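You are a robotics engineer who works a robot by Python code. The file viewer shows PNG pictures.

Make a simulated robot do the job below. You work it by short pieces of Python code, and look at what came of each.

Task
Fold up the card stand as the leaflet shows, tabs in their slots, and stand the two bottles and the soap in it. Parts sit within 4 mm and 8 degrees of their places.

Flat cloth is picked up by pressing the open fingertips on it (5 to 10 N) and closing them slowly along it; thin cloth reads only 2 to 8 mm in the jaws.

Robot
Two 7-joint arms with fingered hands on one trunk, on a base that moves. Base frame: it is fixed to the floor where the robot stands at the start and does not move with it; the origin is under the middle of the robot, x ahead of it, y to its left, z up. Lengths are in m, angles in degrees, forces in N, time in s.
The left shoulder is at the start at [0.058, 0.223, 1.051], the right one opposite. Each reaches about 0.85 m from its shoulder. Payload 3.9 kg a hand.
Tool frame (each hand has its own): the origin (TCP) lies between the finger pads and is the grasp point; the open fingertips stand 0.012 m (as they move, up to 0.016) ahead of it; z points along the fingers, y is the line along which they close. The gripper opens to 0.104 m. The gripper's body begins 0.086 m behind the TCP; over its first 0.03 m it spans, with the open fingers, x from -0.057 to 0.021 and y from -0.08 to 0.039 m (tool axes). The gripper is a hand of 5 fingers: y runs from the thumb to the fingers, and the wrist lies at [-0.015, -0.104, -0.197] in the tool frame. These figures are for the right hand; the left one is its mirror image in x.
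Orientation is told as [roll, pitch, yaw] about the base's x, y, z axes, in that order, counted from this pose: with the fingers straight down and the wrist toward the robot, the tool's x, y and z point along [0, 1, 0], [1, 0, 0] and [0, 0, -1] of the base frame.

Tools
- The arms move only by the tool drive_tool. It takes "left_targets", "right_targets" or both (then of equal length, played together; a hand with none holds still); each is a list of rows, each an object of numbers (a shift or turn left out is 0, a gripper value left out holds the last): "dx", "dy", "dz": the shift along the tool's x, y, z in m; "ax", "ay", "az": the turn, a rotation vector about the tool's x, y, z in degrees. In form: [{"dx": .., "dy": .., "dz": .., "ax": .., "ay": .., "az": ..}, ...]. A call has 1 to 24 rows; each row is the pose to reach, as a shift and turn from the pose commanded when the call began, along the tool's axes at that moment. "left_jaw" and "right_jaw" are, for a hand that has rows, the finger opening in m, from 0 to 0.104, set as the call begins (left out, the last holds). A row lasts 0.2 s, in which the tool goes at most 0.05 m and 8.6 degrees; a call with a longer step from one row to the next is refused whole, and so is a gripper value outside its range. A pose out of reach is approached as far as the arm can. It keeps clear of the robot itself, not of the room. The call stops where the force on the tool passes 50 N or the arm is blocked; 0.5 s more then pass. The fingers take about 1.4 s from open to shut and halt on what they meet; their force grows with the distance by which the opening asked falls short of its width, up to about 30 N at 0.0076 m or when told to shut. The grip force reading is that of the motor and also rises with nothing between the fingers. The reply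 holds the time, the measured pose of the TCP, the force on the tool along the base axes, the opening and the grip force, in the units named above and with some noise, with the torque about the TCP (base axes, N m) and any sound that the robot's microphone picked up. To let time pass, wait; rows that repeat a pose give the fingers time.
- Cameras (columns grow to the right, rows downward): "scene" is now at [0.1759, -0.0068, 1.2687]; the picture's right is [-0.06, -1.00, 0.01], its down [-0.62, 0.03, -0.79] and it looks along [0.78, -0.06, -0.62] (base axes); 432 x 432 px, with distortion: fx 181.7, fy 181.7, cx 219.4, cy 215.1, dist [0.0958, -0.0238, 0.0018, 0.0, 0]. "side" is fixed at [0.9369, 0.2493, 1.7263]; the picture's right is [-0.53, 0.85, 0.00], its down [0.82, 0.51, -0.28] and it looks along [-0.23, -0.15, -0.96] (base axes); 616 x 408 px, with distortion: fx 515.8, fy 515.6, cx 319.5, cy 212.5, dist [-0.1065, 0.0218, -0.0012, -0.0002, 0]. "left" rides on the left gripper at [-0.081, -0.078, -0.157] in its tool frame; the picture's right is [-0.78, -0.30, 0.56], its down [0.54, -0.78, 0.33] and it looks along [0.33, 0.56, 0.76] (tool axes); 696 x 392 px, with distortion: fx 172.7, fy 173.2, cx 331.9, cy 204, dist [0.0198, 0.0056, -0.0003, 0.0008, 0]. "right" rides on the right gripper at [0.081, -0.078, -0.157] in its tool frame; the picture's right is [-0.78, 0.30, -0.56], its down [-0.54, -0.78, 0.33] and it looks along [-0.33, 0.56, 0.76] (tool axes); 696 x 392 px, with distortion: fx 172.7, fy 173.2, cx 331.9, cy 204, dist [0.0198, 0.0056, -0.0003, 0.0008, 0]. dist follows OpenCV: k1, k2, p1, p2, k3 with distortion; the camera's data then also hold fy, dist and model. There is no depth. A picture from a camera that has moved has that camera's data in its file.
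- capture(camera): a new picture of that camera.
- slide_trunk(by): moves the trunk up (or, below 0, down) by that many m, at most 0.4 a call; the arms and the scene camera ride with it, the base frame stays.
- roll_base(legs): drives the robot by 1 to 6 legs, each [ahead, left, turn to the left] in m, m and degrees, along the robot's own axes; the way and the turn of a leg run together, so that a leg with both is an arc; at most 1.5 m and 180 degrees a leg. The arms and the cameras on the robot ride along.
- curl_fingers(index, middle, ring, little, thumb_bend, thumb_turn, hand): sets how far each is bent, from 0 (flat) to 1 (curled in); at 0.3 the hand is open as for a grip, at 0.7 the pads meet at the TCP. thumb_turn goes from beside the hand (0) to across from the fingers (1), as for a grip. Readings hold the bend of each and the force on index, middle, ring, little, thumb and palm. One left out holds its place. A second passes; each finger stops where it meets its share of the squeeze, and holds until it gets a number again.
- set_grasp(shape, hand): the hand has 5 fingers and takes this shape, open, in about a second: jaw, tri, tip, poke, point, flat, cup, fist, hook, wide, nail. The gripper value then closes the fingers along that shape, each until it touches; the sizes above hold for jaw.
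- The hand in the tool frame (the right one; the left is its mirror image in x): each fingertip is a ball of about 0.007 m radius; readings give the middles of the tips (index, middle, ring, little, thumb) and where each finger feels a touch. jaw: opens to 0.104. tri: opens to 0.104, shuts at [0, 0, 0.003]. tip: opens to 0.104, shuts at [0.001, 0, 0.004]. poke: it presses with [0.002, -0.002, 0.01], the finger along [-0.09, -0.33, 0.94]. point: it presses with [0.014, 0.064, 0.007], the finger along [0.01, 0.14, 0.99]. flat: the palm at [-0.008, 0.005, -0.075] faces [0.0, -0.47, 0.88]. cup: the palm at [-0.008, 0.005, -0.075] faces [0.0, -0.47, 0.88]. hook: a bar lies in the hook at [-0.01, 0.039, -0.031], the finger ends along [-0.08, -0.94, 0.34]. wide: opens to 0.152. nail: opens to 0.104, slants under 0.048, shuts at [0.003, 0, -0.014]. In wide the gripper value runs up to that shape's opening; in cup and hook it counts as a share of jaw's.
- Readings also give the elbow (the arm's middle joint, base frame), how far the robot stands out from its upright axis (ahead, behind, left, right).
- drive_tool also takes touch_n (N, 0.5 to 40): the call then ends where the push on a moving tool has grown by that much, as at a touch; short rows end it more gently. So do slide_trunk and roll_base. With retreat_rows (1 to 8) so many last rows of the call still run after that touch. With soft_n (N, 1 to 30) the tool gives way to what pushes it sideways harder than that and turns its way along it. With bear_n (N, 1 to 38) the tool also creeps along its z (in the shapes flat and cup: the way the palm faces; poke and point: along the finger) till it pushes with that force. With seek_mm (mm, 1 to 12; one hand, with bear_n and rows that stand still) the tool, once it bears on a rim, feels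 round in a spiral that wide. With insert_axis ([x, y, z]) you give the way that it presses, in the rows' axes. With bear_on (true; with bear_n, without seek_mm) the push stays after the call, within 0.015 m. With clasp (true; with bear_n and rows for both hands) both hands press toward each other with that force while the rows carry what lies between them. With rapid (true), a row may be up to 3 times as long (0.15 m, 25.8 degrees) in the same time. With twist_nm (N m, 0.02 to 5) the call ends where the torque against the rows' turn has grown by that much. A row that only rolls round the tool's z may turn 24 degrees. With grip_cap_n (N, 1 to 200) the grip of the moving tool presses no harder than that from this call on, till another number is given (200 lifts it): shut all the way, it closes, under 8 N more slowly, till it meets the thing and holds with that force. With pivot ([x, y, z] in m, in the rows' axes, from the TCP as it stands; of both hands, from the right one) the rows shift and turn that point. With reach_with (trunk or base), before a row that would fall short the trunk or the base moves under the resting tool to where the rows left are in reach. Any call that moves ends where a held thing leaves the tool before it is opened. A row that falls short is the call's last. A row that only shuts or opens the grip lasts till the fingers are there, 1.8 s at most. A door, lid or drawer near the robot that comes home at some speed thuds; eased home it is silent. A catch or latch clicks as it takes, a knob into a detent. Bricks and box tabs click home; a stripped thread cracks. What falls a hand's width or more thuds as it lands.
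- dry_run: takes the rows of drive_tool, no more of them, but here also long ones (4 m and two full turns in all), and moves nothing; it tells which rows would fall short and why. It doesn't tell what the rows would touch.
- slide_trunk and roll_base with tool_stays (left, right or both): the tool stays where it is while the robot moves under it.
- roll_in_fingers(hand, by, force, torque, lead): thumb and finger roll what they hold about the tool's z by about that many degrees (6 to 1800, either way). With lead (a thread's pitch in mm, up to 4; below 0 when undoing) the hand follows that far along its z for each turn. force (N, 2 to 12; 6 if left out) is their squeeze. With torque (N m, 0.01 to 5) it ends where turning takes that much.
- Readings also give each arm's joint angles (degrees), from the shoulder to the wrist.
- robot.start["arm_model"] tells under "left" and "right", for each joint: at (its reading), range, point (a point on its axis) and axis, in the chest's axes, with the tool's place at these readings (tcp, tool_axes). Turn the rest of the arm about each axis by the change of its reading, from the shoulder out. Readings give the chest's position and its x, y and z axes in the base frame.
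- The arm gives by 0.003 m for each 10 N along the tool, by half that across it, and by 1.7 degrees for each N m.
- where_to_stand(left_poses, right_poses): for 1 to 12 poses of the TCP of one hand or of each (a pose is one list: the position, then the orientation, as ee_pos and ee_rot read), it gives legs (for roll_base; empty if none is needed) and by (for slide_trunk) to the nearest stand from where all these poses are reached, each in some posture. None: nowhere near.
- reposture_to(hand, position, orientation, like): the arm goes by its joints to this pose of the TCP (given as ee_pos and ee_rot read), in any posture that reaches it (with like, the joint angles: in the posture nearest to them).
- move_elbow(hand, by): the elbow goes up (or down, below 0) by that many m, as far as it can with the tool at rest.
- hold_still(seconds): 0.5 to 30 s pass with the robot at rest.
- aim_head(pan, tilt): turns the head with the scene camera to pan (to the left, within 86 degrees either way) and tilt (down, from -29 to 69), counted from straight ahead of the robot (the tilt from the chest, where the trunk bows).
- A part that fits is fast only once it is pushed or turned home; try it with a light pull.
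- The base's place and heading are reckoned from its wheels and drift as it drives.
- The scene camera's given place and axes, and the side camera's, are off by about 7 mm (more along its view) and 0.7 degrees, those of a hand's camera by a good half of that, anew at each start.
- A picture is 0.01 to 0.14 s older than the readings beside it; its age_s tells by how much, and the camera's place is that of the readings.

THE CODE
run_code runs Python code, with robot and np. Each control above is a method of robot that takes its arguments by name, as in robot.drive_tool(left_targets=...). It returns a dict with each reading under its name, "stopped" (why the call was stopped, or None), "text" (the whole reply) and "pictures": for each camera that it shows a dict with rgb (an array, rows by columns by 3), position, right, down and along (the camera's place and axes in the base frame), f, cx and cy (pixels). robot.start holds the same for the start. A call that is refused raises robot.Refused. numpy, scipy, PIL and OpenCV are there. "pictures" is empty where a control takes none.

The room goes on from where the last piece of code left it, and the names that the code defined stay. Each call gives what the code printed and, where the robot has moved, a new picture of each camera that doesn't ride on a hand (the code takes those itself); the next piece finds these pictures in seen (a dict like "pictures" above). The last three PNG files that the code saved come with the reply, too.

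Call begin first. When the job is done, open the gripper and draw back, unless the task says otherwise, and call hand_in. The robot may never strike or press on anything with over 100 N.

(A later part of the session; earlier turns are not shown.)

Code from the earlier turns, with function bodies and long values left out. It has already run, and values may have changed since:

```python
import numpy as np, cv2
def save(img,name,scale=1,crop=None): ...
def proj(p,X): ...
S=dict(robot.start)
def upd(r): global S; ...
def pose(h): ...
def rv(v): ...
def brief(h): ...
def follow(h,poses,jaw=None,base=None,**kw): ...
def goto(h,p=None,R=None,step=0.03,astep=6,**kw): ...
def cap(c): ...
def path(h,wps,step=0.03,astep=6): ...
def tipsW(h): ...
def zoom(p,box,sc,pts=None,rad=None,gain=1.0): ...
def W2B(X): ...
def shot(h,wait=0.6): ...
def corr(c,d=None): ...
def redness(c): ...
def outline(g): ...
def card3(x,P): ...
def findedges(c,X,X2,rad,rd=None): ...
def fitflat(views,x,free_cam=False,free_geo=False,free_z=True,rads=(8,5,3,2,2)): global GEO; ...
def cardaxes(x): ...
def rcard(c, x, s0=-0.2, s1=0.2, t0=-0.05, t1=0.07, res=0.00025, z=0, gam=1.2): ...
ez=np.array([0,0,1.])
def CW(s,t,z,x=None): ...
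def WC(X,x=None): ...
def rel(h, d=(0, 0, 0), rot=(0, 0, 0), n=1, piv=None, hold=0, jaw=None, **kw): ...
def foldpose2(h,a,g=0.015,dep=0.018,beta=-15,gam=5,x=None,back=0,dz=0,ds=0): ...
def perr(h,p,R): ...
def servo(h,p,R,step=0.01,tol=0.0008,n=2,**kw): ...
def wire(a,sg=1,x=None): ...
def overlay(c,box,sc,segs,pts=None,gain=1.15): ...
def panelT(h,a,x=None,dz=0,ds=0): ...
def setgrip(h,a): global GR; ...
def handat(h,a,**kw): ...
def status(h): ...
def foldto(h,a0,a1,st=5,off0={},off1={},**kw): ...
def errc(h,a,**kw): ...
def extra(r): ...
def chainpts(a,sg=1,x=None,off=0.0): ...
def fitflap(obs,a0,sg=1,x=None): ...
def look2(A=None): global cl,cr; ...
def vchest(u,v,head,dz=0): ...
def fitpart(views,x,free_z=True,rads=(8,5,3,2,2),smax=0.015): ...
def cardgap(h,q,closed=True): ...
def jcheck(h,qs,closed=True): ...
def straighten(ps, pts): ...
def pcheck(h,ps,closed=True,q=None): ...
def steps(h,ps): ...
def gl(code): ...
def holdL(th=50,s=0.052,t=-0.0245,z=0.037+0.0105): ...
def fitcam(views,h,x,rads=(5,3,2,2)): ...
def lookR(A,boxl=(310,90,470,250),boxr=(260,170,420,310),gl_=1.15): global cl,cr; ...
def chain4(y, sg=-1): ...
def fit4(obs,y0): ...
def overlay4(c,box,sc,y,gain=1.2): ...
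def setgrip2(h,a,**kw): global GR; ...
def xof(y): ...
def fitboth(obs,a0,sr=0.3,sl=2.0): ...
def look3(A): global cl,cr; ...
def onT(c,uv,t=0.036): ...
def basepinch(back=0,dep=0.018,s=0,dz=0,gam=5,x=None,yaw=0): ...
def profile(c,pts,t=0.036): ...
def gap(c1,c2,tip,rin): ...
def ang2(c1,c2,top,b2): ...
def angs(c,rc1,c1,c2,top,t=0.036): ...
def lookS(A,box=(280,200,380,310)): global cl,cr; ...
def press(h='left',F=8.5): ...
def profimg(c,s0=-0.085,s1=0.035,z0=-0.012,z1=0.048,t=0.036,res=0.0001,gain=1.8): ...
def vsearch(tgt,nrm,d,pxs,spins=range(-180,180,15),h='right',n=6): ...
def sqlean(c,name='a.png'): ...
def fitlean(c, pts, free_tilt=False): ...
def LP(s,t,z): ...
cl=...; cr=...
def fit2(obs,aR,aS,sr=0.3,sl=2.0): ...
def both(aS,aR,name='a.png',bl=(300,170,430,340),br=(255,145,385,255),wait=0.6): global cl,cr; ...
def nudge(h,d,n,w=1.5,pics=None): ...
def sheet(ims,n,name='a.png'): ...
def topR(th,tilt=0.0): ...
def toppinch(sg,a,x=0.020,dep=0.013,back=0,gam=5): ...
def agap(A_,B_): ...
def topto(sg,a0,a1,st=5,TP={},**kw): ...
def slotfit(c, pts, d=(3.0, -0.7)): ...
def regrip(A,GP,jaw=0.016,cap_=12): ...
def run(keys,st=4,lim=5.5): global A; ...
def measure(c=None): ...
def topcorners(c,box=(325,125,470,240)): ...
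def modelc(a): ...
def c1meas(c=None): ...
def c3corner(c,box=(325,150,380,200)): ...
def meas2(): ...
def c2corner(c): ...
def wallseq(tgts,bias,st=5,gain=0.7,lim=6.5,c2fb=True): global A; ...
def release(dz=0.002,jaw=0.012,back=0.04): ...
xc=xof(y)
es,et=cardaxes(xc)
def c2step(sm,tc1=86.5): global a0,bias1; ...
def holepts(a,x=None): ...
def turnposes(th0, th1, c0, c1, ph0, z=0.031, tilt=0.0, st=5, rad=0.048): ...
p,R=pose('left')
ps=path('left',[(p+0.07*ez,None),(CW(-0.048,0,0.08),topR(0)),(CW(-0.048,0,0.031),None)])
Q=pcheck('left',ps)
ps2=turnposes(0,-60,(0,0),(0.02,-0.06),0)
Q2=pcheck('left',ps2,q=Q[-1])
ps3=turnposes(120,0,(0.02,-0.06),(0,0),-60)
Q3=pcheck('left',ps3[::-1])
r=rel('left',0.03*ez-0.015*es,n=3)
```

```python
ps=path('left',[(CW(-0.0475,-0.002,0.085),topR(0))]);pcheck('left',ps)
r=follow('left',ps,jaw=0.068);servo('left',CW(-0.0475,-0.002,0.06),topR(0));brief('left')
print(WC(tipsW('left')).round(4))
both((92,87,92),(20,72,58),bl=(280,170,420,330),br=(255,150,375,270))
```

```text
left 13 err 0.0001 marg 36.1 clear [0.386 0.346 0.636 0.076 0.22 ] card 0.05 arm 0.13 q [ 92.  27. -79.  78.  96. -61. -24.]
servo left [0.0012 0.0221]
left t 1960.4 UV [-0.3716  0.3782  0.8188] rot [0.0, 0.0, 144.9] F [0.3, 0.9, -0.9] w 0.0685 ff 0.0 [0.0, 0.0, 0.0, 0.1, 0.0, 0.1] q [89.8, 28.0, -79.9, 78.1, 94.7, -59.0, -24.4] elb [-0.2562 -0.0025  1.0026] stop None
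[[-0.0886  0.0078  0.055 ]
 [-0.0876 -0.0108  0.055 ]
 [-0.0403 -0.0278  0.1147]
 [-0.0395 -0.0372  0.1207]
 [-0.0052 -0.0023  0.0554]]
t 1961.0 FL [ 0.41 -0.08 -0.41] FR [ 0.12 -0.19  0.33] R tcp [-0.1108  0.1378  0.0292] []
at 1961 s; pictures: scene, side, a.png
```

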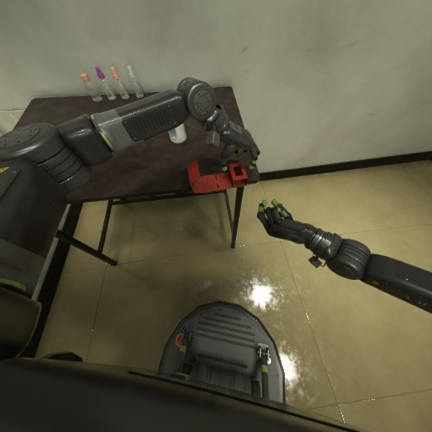

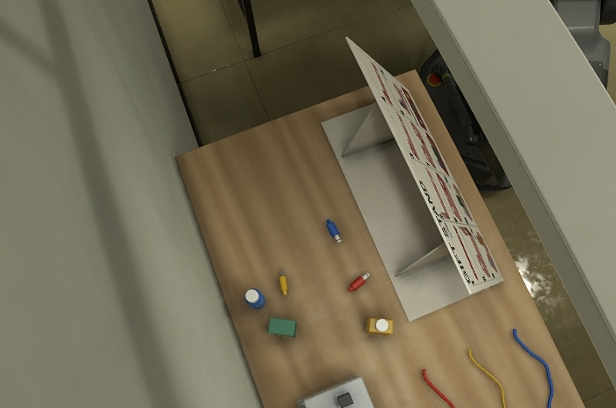

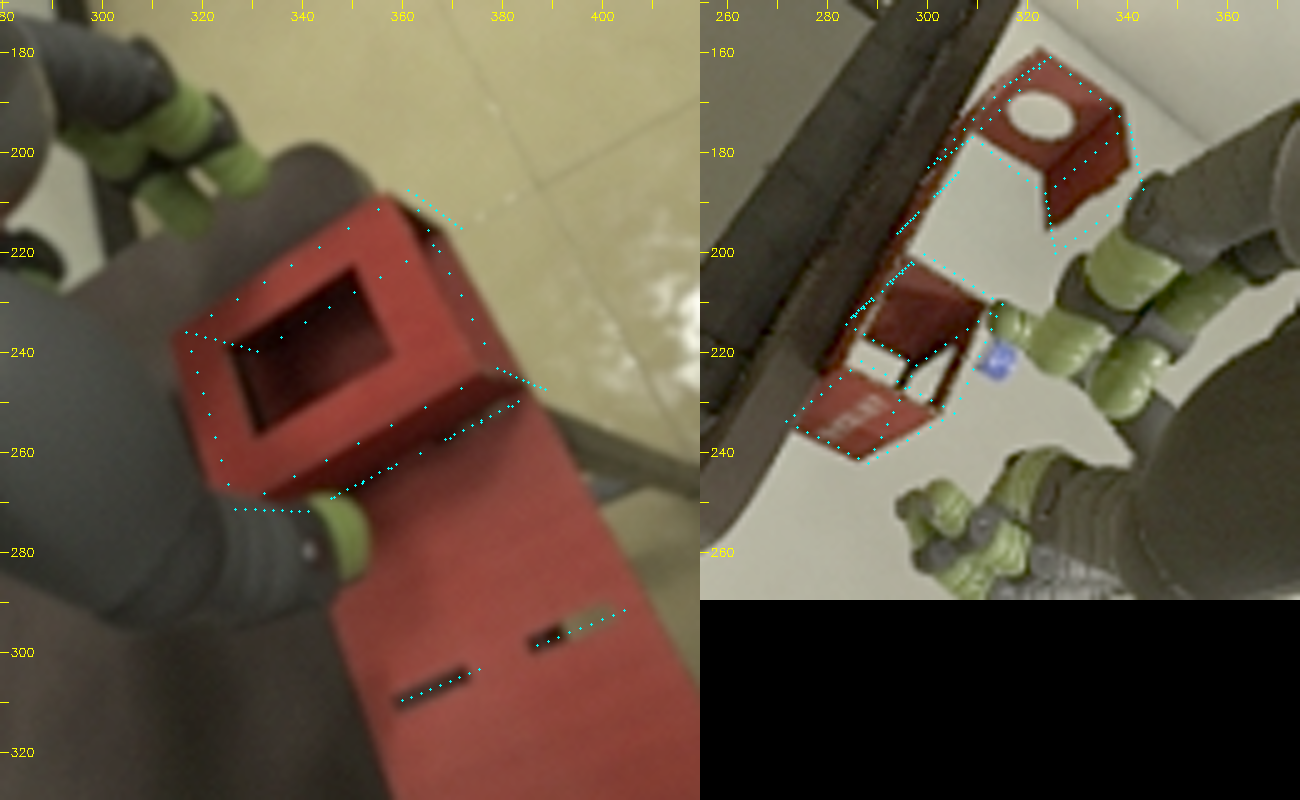

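```python
r=goto('left',CW(-0.0475,-0.002,0.032),topR(0),step=0.006,touch_n=3);print(r['stopped'])
servo('left',CW(-0.0475,-0.002,0.032),topR(0),step=0.003)
print(WC(tipsW('left'))[[0,1,4]].round(4))
r=rel('left',(0,0,0),n=1,hold=2,jaw=0.0,grip_cap_n=3);extra(r)
r=upd(robot.hold_still(seconds=1.5));status('left');print(WC(tipsW('left'))[[0,1,4]].round(4))
both((92,87,92),(20,72,58),bl=(280,170,420,330),br=(255,150,375,270))
```

```text
None
servo left [0.0008 0.0221]
[[-0.0889  0.0084  0.0283]
 [-0.0879 -0.0102  0.0283]
 [-0.0055 -0.0017  0.0287]]
[]
left t 1968.1 UV [-0.371   0.3786  0.7921] rot [0.0, -0.1, 144.9] F [-0.6, -0.7, -0.7] w 0.045 ff 2.6 [1.4, 1.8, 0.0, 0.1, 3.2, 0.0] q [87.1, 27.6, -80.2, 77.3, 93.3, -57.0, -25.5] elb [-0.253  -0.0041  0.9881] stop None
 tips [[-0.0089, 0.0273, 0.0039], [0.0088, 0.0273, 0.0033], [0.0, -0.0337, 0.0031]] meanF [-0.1  0.1  0.1] holder [-0.1  0.1  0.1] []
[[-0.0751  0.0076  0.0282]
 [-0.075  -0.0101  0.0288]
 [-0.014  -0.0013  0.0289]]
t 1968.7 FL [-0.09 -0.09  0.63] FR [-0.14 -0.21  0.41] R tcp [-0.1108  0.1378  0.0292] []
at 1969 s; pictures: scene, side, a.png
```

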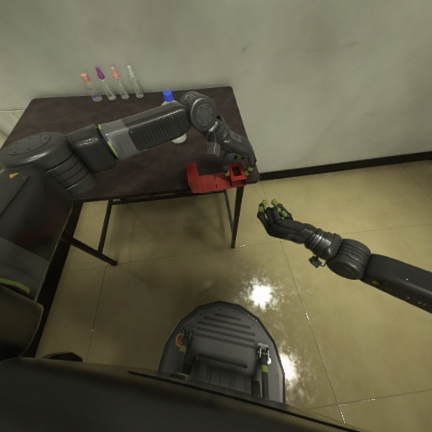

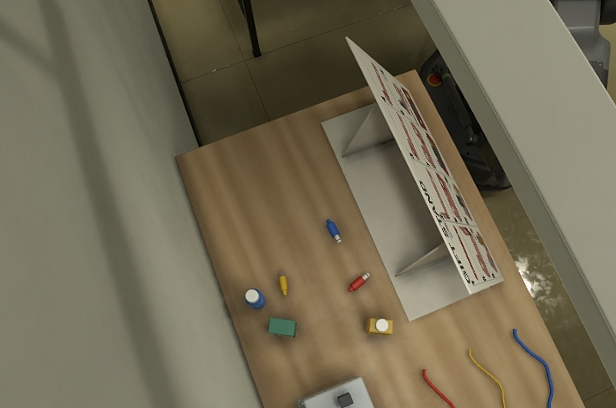

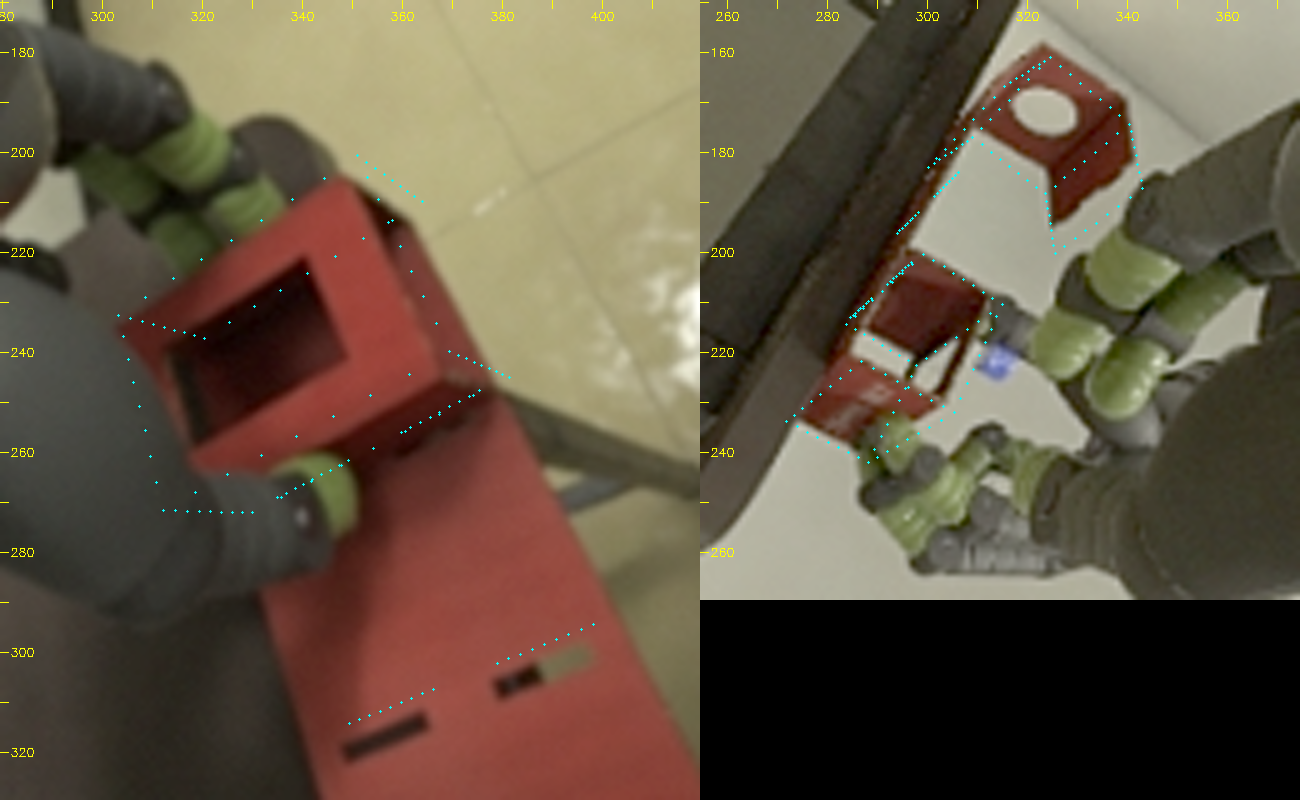

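```python
save(zoom(cl,(325,195,405,285),11,gain=1.8),'b.png')
save(zoom(cr,(268,190,328,245),15,gain=2.2),'c.png')
```

```text
at 1969 s; pictures: b.png, c.png
```

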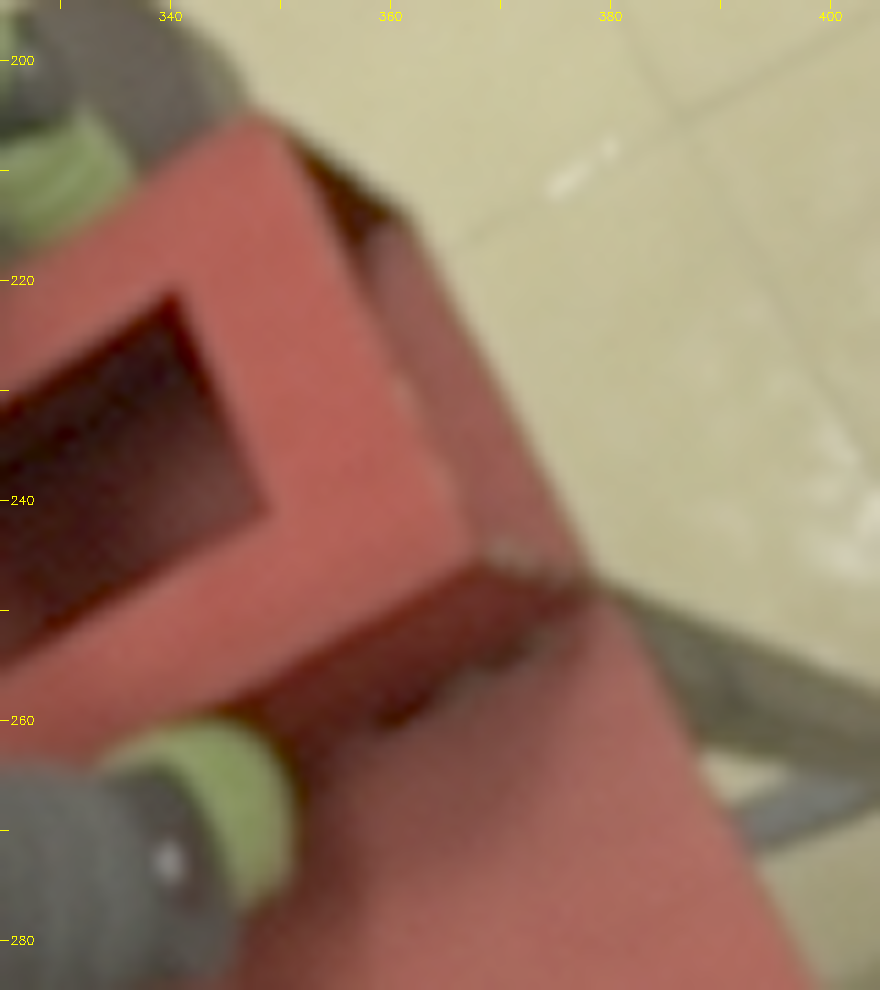

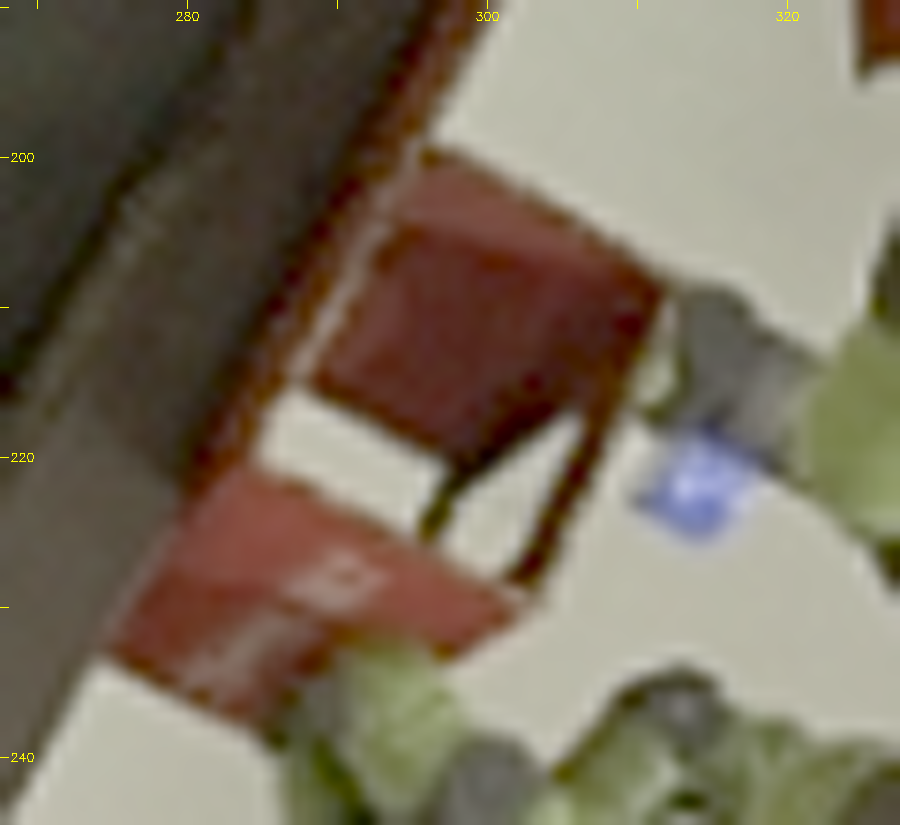

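```python
def slide_turn(h,cen,d,ang,st=4,sd=0.008,**kw):
    p,R=pose(h);n=max(1,int(np.ceil(max(abs(ang)/st,np.linalg.norm(d)/sd))));ps=[]
    for k in range(1,n+1):
        w=k/n;Q=rv([0,0,ang*w]);ps.append((cen+Q@(p-cen)+np.array(d)*w,Q@R))
    r=follow(h,ps,base=(p,R),**kw);extra(r);upd(robot.hold_still(seconds=0.6));brief(h);return cen+d
cen=CW(0.003,0,0)
cen=slide_turn('left',cen,-0.035*et,0,sd=0.005)
cen=slide_turn('left',cen,-0.03*et+0.015*es,-50)
xn=np.r_[cen,xc[3]+np.radians(-50)]
def look2(x,aS,aR,bl,br,sgS=-1):
    global cr,cl
    cr=shot('right',0.5);cl=cap('left');cl['hand']='left';seg=wire(aS,sgS,x)+wire(aR,-sgS,x)
    a=overlay(cl,np.array(bl),5,seg,gain=1.3);b=overlay(cr,np.array(br),5,seg,gain=1.9)
    H=max(a.shape[0],b.shape[0]);pad=lambda m:np.vstack([m,np.zeros((H-m.shape[0],m.shape[1],3),np.uint8)])
    save(np.hstack([pad(a),pad(b)]),'a.png')
look2(xn,(92,87,92),(20,72,58),(280,170,420,330),(255,150,375,270))
```

```text
[]
left t 1971.2 UV [-0.4054  0.378   0.7925] rot [0.0, -0.1, 144.9] F [0.2, 0.4, 1.1] w 0.0448 ff 2.8 [1.5, 1.7, 0.1, 0.0, 3.0, 0.0] q [87.0, 24.3, -78.0, 67.0, 96.3, -59.5, -33.6] elb [-0.2559  0.0186  0.9868] stop None
[]
left t 1974.9 UV [-0.3967  0.3464  0.793 ] rot [-0.4, 0.0, 95.1] F [0.2, -0.1, 0.2] w 0.0447 ff 3.3 [1.5, 1.6, 0.0, 0.0, 3.1, 0.0] q [89.3, 9.7, -73.0, 33.4, 108.5, -94.4, -95.8] elb [-0.2474  0.1014  1.    ] stop None
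at 1975 s; pictures: scene, side, a.png
```

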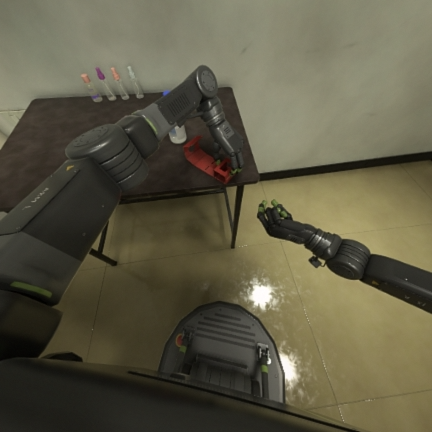

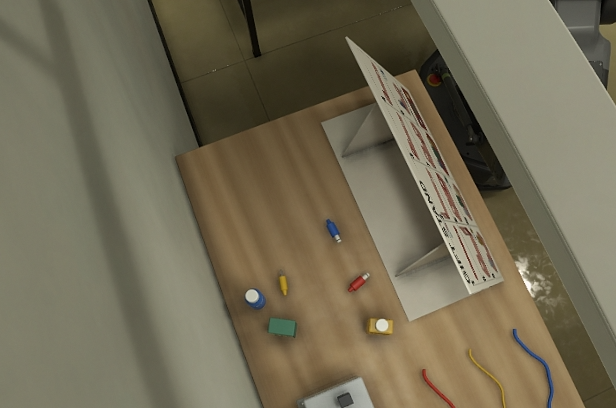

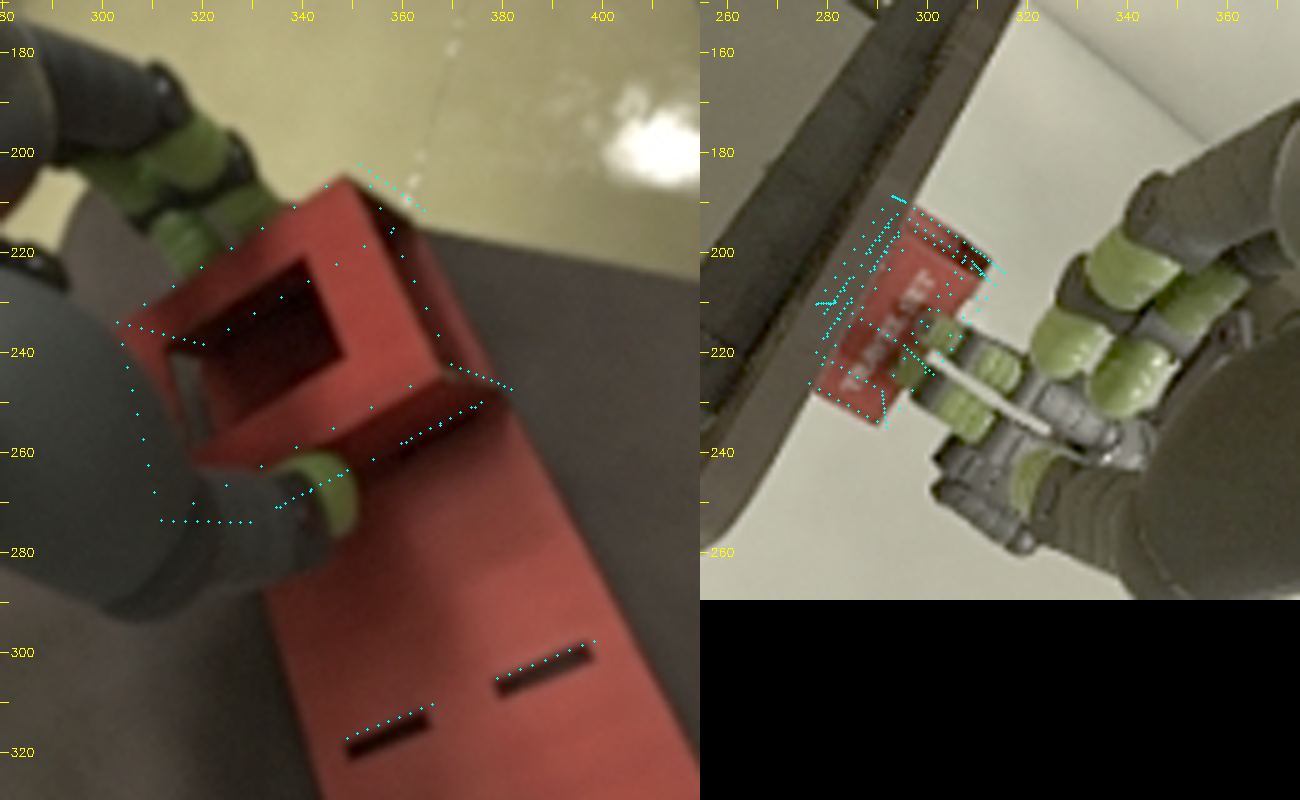

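```python
r=rel('left',(0,0,0),n=1,hold=3,jaw=0.068);extra(r)
r=rel('left',0.06*ez,n=6);extra(r)
pb=CW(-0.0472,0,0.095,xn)
ps=path('left',[(pb,topR(-10)),(pb,topR(60)),(pb,topR(130))]);pcheck('left',ps)
r=follow('left',ps);extra(r)
servo('left',CW(-0.0472,0,0.06,xn),topR(130));brief('left')
look2(xn,(92,87,92),(20,72,58),(280,140,420,330),(255,150,375,270))
```

```text
[]
[]
left 31 err 0.0001 marg 3.6 clear [0.387 0.347 0.634 0.085 0.18 ] card 0.052 arm 0.153 q [  98.   10.  -87.   73.   55. -111.  116.]
[]
servo left [0.0014 0.1024]
left t 1990.2 UV [-0.3974  0.3436  0.8192] rot [0.0, -0.1, -85.1] F [-0.2, 0.9, -0.4] w 0.0688 ff 0.1 [0.0, 0.0, 0.0, 0.1, 0.0, 0.0] q [98.2, 10.2, -94.2, 73.9, 58.6, -105.6, 120.8] elb [-0.2529  0.0981  1.0447] stop None
at 1991 s; pictures: scene, side, a.png
```

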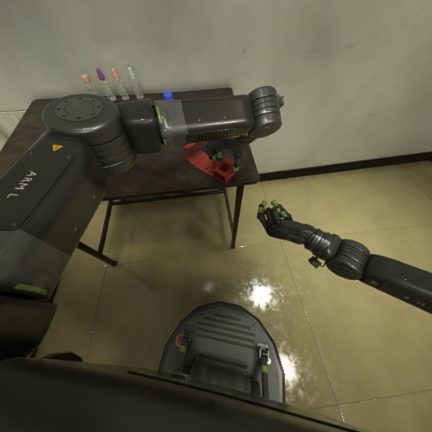

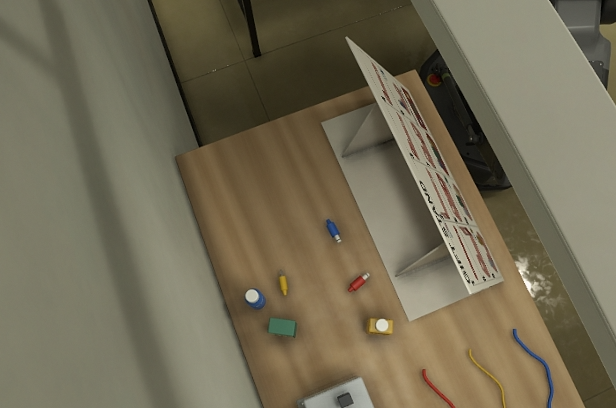

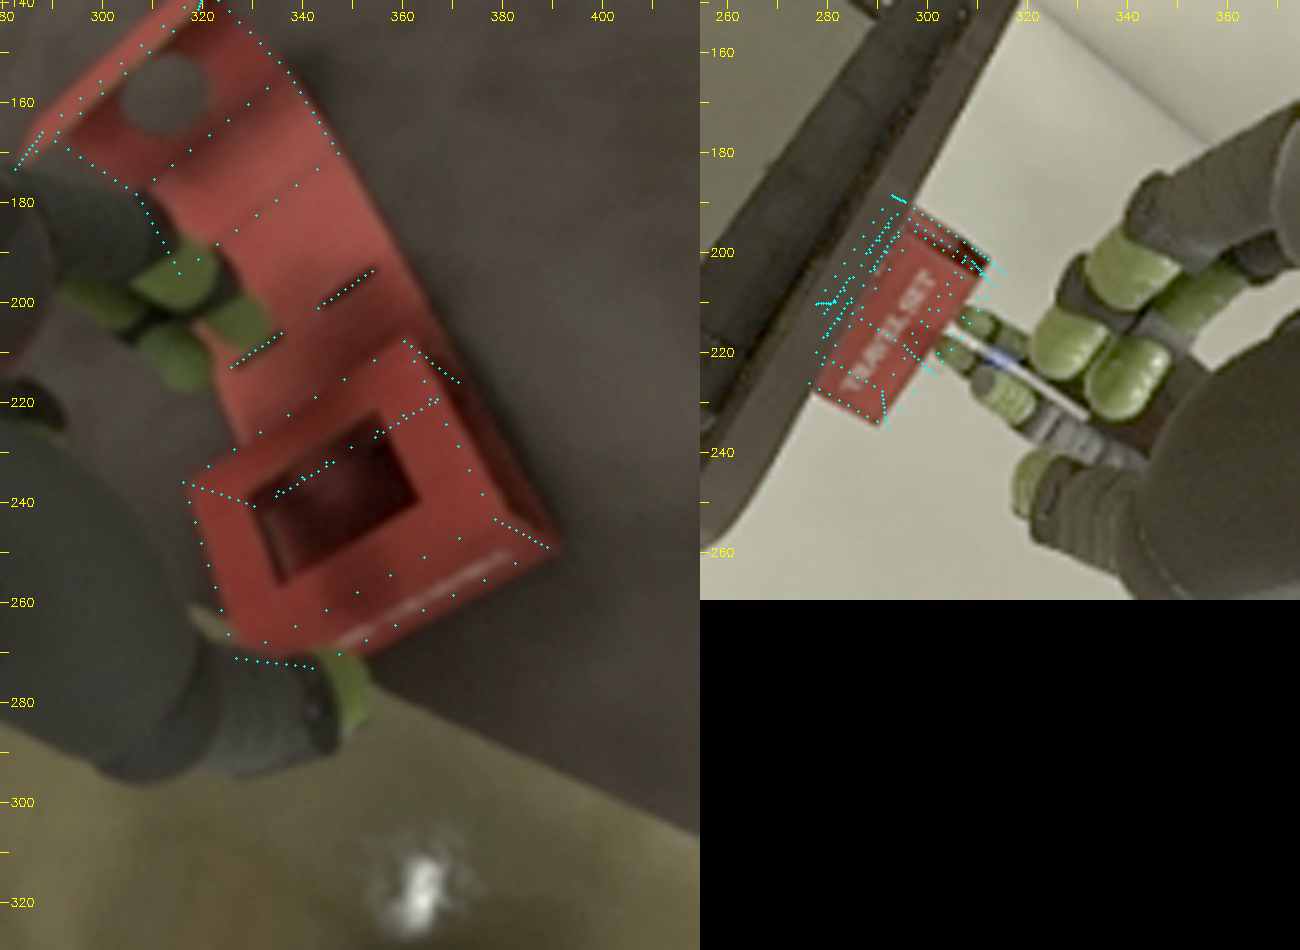

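```python
pg=CW(-0.0472+0.002,0,0.032,xn)
r=goto('left',pg,topR(130),step=0.006,touch_n=3);print(r['stopped'])
servo('left',pg,topR(130),step=0.003)
r=rel('left',(0,0,0),n=1,hold=2,jaw=0.0,grip_cap_n=3);extra(r)
r=upd(robot.hold_still(seconds=1.5));status('left');print(WC(tipsW('left'),xn)[[0,1,4]].round(4))
cen=slide_turn('left',cen,0.01*et-0.0*es,-65)
cen=slide_turn('left',cen,CW(0.003,-0.025,0)-cen,-65)
xn=np.r_[cen,xc[3]]
look2(xn,(92,87,92),(20,72,58),(280,140,420,330),(255,150,375,270),sgS=1)
```

```text
None
servo left [0.0003 0.2856]
[]
left t 1999.2 UV [-0.4001  0.3422  0.7929] rot [0.2, -0.1, -85.3] F [0.5, -0.2, -0.7] w 0.0446 ff 3.0 [1.4, 1.7, 0.0, 0.0, 3.3, 0.0] q [96.6, 9.8, -96.5, 72.6, 58.1, -102.9, 121.6] elb [-0.2509  0.1026  1.0305] stop None
 tips [[-0.0084, 0.0271, 0.0046], [0.0083, 0.0274, 0.0032], [0.0002, -0.0348, 0.0028]] meanF [-0.1 -0.   0.2] holder [-0.  -0.1  0.2] []
[[-0.0183 -0.009   0.0283]
 [-0.0179  0.0077  0.0297]
 [-0.0802 -0.0002  0.03  ]]
[]
left t 2004.2 UV [-0.3819  0.2936  0.7918] rot [0.0, -0.2, -150.1] F [-0.3, -1.1, 2.1] w 0.0445 ff 3.0 [1.5, 1.8, 0.0, 0.0, 3.5, 0.1] q [100.4, 38.0, -102.5, 103.9, 51.3, -63.5, 73.7] elb [-0.2502 -0.0586  1.0511] stop None
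[]
left t 2008.6 UV [-0.394   0.281   0.7916] rot [-0.3, -0.3, 145.1] F [0.5, -0.2, 1.7] w 0.0445 ff 2.2 [1.5, 1.7, 0.0, 0.0, 3.6, 0.1] q [95.5, 41.5, -94.5, 82.4, 109.6, -50.8, -37.3] elb [-0.2427 -0.0773  1.0277] stop None
at 2009 s; pictures: scene, side, a.png
```

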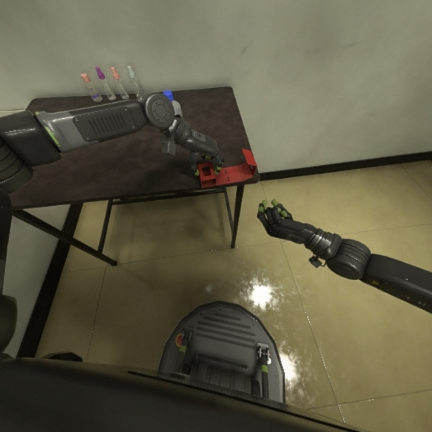

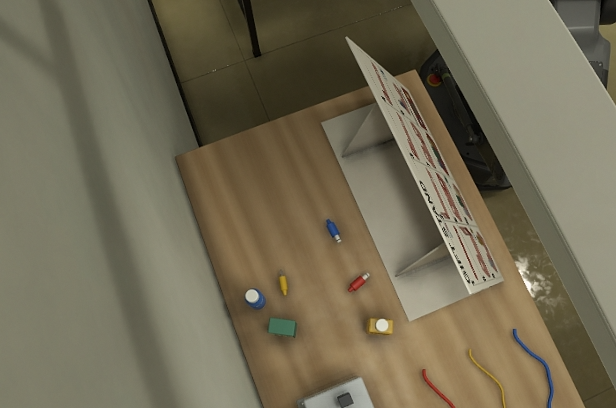

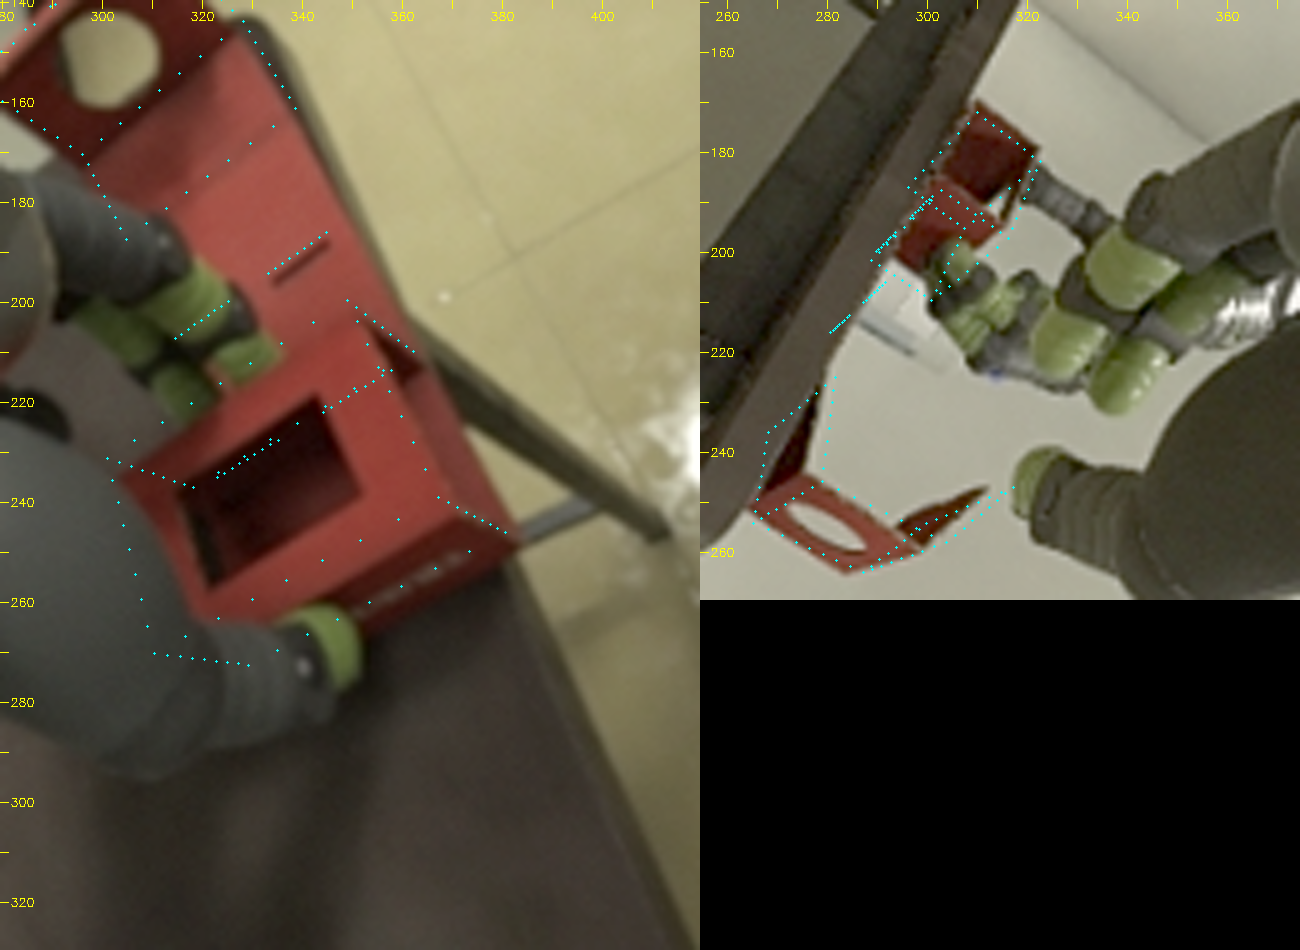

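```python
cen=slide_turn('left',cen,0.024*et,-1.0,sd=0.004)
xn=np.r_[cen+0.0015*es,xc[3]-np.radians(1.0)]
r=rel('left',(0,0,0),n=1,hold=3,jaw=0.068);extra(r)
r=rel('left',0.035*ez,n=5);extra(r)
xc=xn.copy();es,et=cardaxes(xc)
ps=path('left',[(CW(0.05,-0.022,0.075),holdL(75)[1])]);pcheck('left',ps)
r=follow('left',ps,jaw=0.0,grip_cap_n=8);upd(robot.hold_still(seconds=1.0))
both((20,72,58),(92,87,92),bl=(290,130,480,320),br=(245,150,375,280))
```

```text
[]
left t 2012.0 UV [-0.3717  0.2825  0.7903] rot [-0.2, -0.1, 144.2] F [-0.2, -0.3, -0.1] w 0.0413 ff 2.9 [1.7, 1.6, 0.0, 0.1, 3.4, 0.1] q [97.0, 43.3, -96.7, 88.4, 108.3, -48.8, -33.9] elb [-0.2414 -0.0853  1.0353] stop None
[]
[]
left 13 err 0.0001 marg 33.7 clear [0.387 0.346 0.566 0.059 0.243] card 0.018 arm 0.166 q [ 105.   40. -102.  110.   45.  -71.   85.]
t 2020.0 FL [ 0.04  0.02 -0.11] FR [ 0.02 -0.21  0.02] R tcp [-0.1175  0.1374  0.0298] []
at 2020 s; pictures: scene, side, a.png
```

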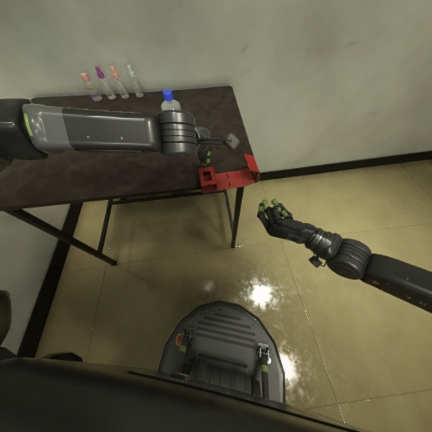

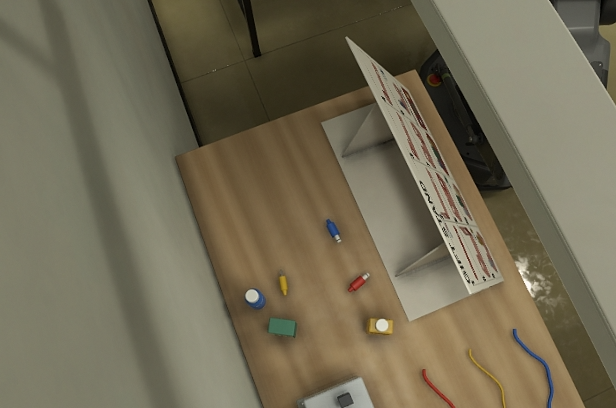

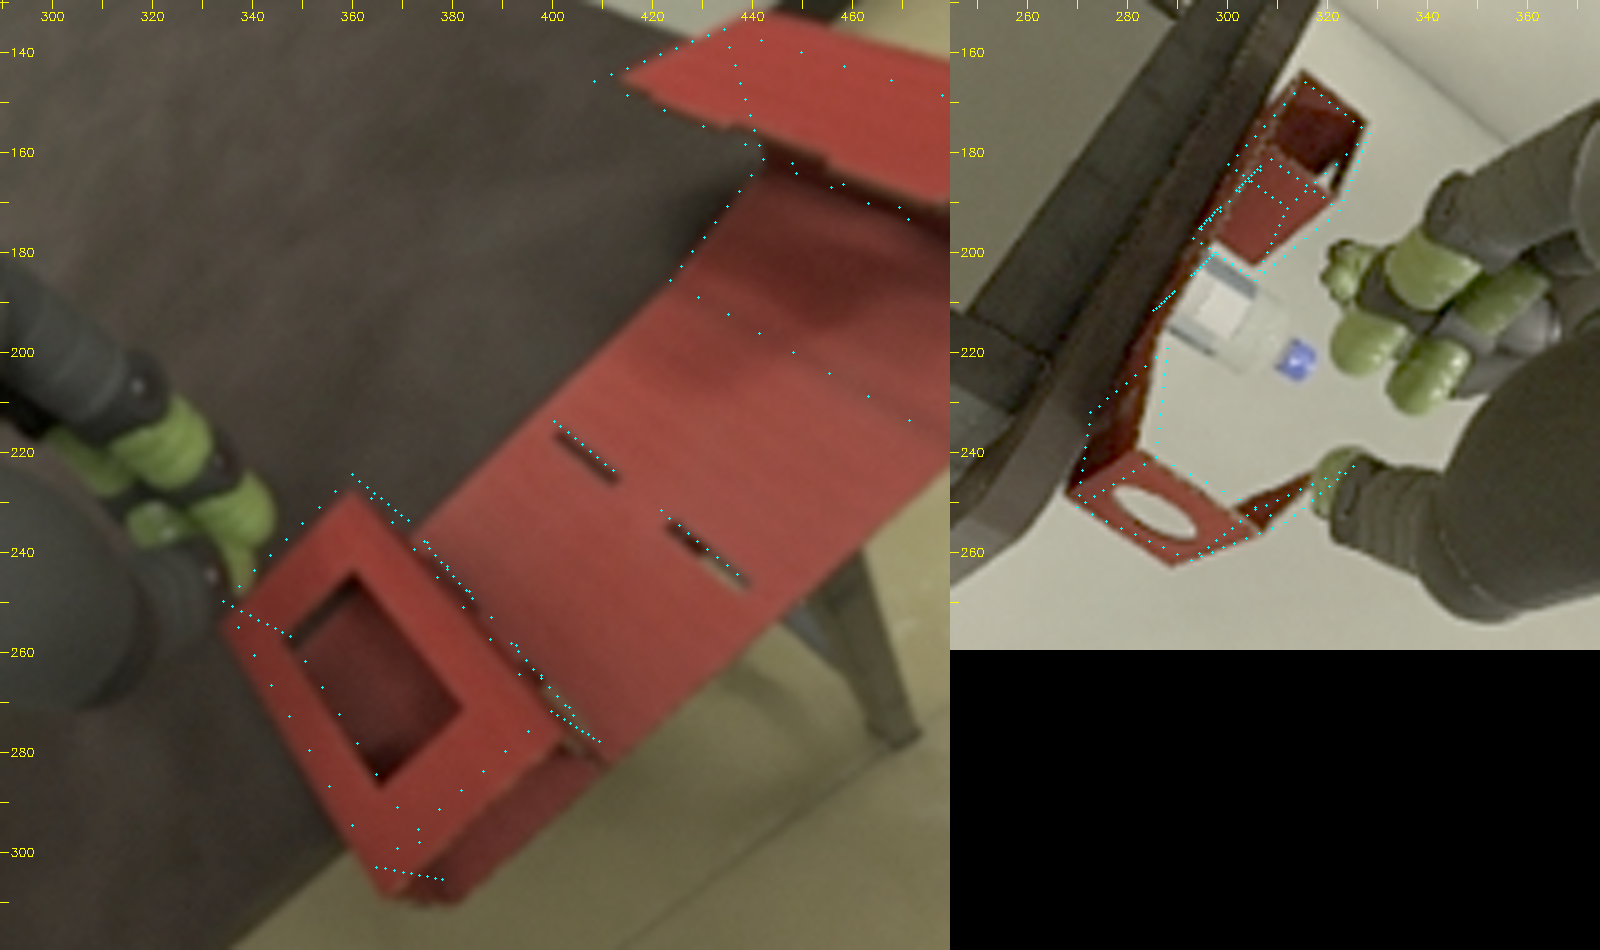

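```python
save(zoom(cl,(325,215,435,320),9,gain=1.7),'b.png')
save(zoom(cr,(288,155,338,210),16,gain=2.2),'c.png')
save(zoom(cl,(390,110,560,260),6,gain=1.3),'a.png')
```

```text
at 2020 s; pictures: b.png, c.png, a.png
```

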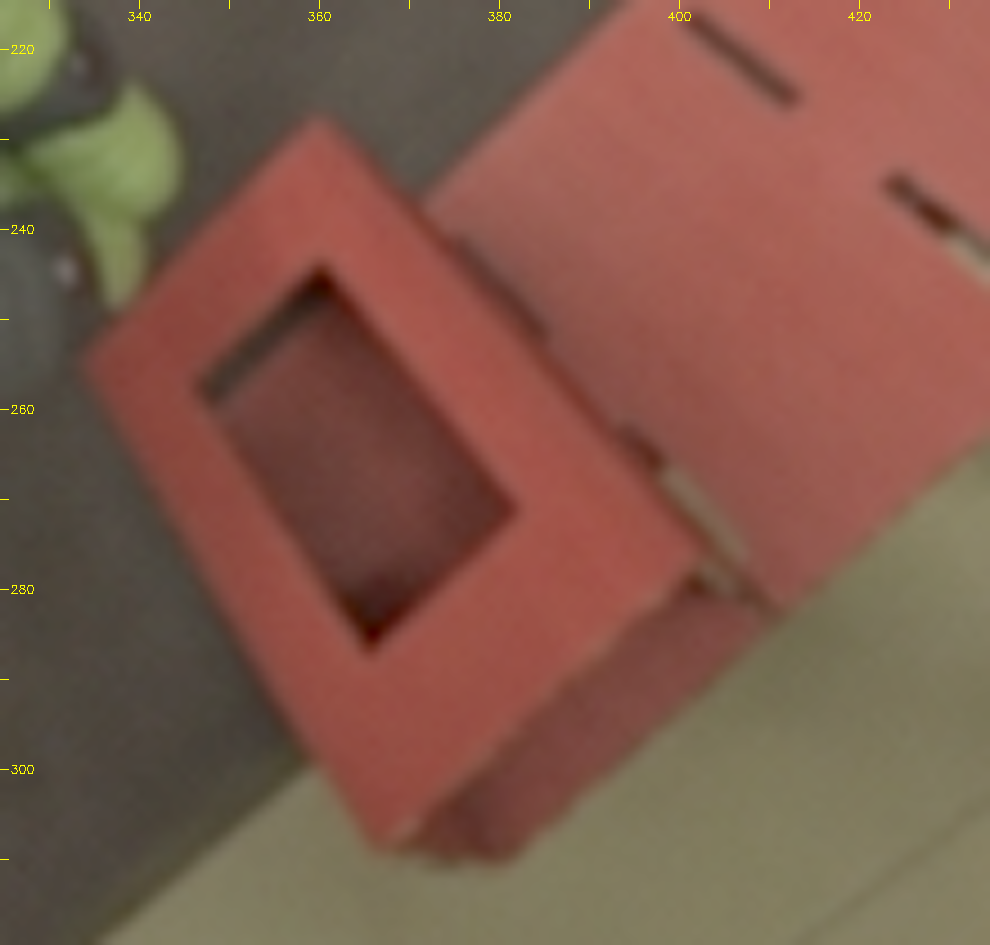

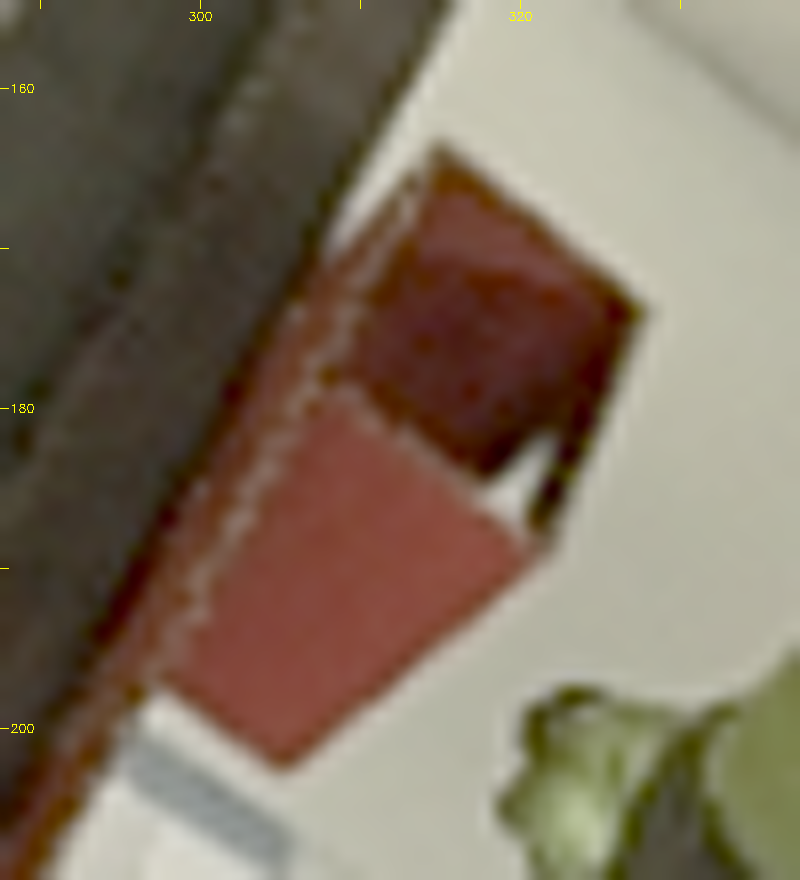

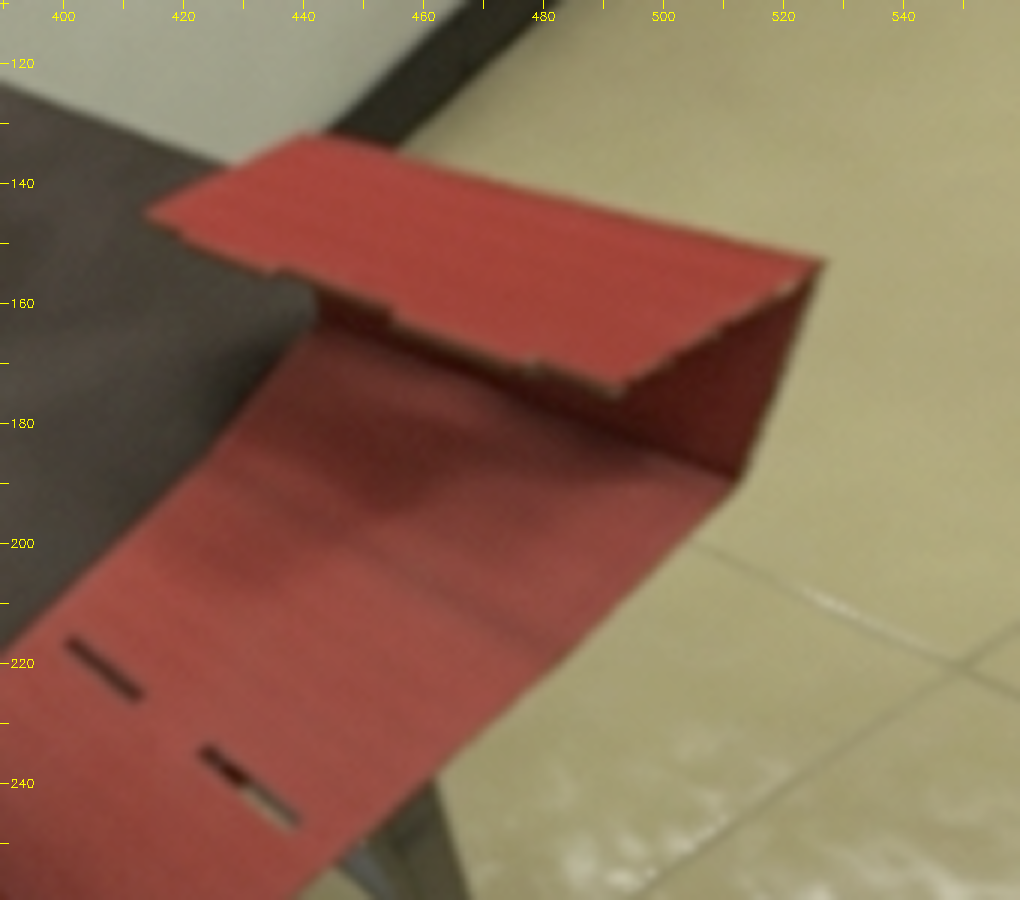

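```python
obs=[(cl,1,(2,-1),(360,227.5),1),(cl,1,(1,-1),(333.3,254.3),1),(cl,1,(1,1),(366.5,309.5),1),(cl,1,(2,1),(402.5,276),1),(cl,1,(0,1),(381,310),0),(cl,1,(3,1),(411.5,282.5),0),
(cl,-1,(3,-1),(413.5,145),1),(cl,-1,(2,-1),(440,131.5),1),(cl,-1,(2,1),(527,153),1),(cl,-1,(3,1),(492.5,175),0),(cl,-1,(1,1),(512.5,190),0),(cl,-1,(1,-1),(442.5,164),0),
(cr,1,(0,1),(315,163.5),0),(cr,1,(1,1),(328,174),1),(cr,1,(2,1),(322,189),1),(cr,1,(2,-1),(305,202.7),1),(cr,1,(3,1),(308.5,178.5),0)]
y=fit2(obs,(88,88,95),(20,72,58),sr=1.5,sl=1.5)
xt=xof(y)
for s_,t_ in((-0.024,-0.0285),(-0.024,0.0285),(0.024,0.0285)):print(proj(corr(cl),CW(s_,t_,0,xt))+y[11:13])
```

```text
pose [0.0002 0.0044 1.3473] dz -0.0009 square [17.7 66.6 70.2] round [89.9 89.6 92.2] px [-1.6 -1.  -1.  -0.3]
[ 0.4  0.   0.1  0.5 -0.6  0.2  0.3 -0.3  0.1  0.2 -0.2 -0.2  0.4  0.2  0.2  0.2  0.2  0.1 -0.7 -0.4 -0.1  0.5 -0.  -0.9  0.  -0.2  0.6 -0.6  0.   0.5  0.1
  0.6 -0.4 -0.1]
[[400.8532 215.5669]]
[[439.4462 246.3727]]
[[406.7654 275.7751]]
at 2020 s; pictures: none, as the robot has not moved
```

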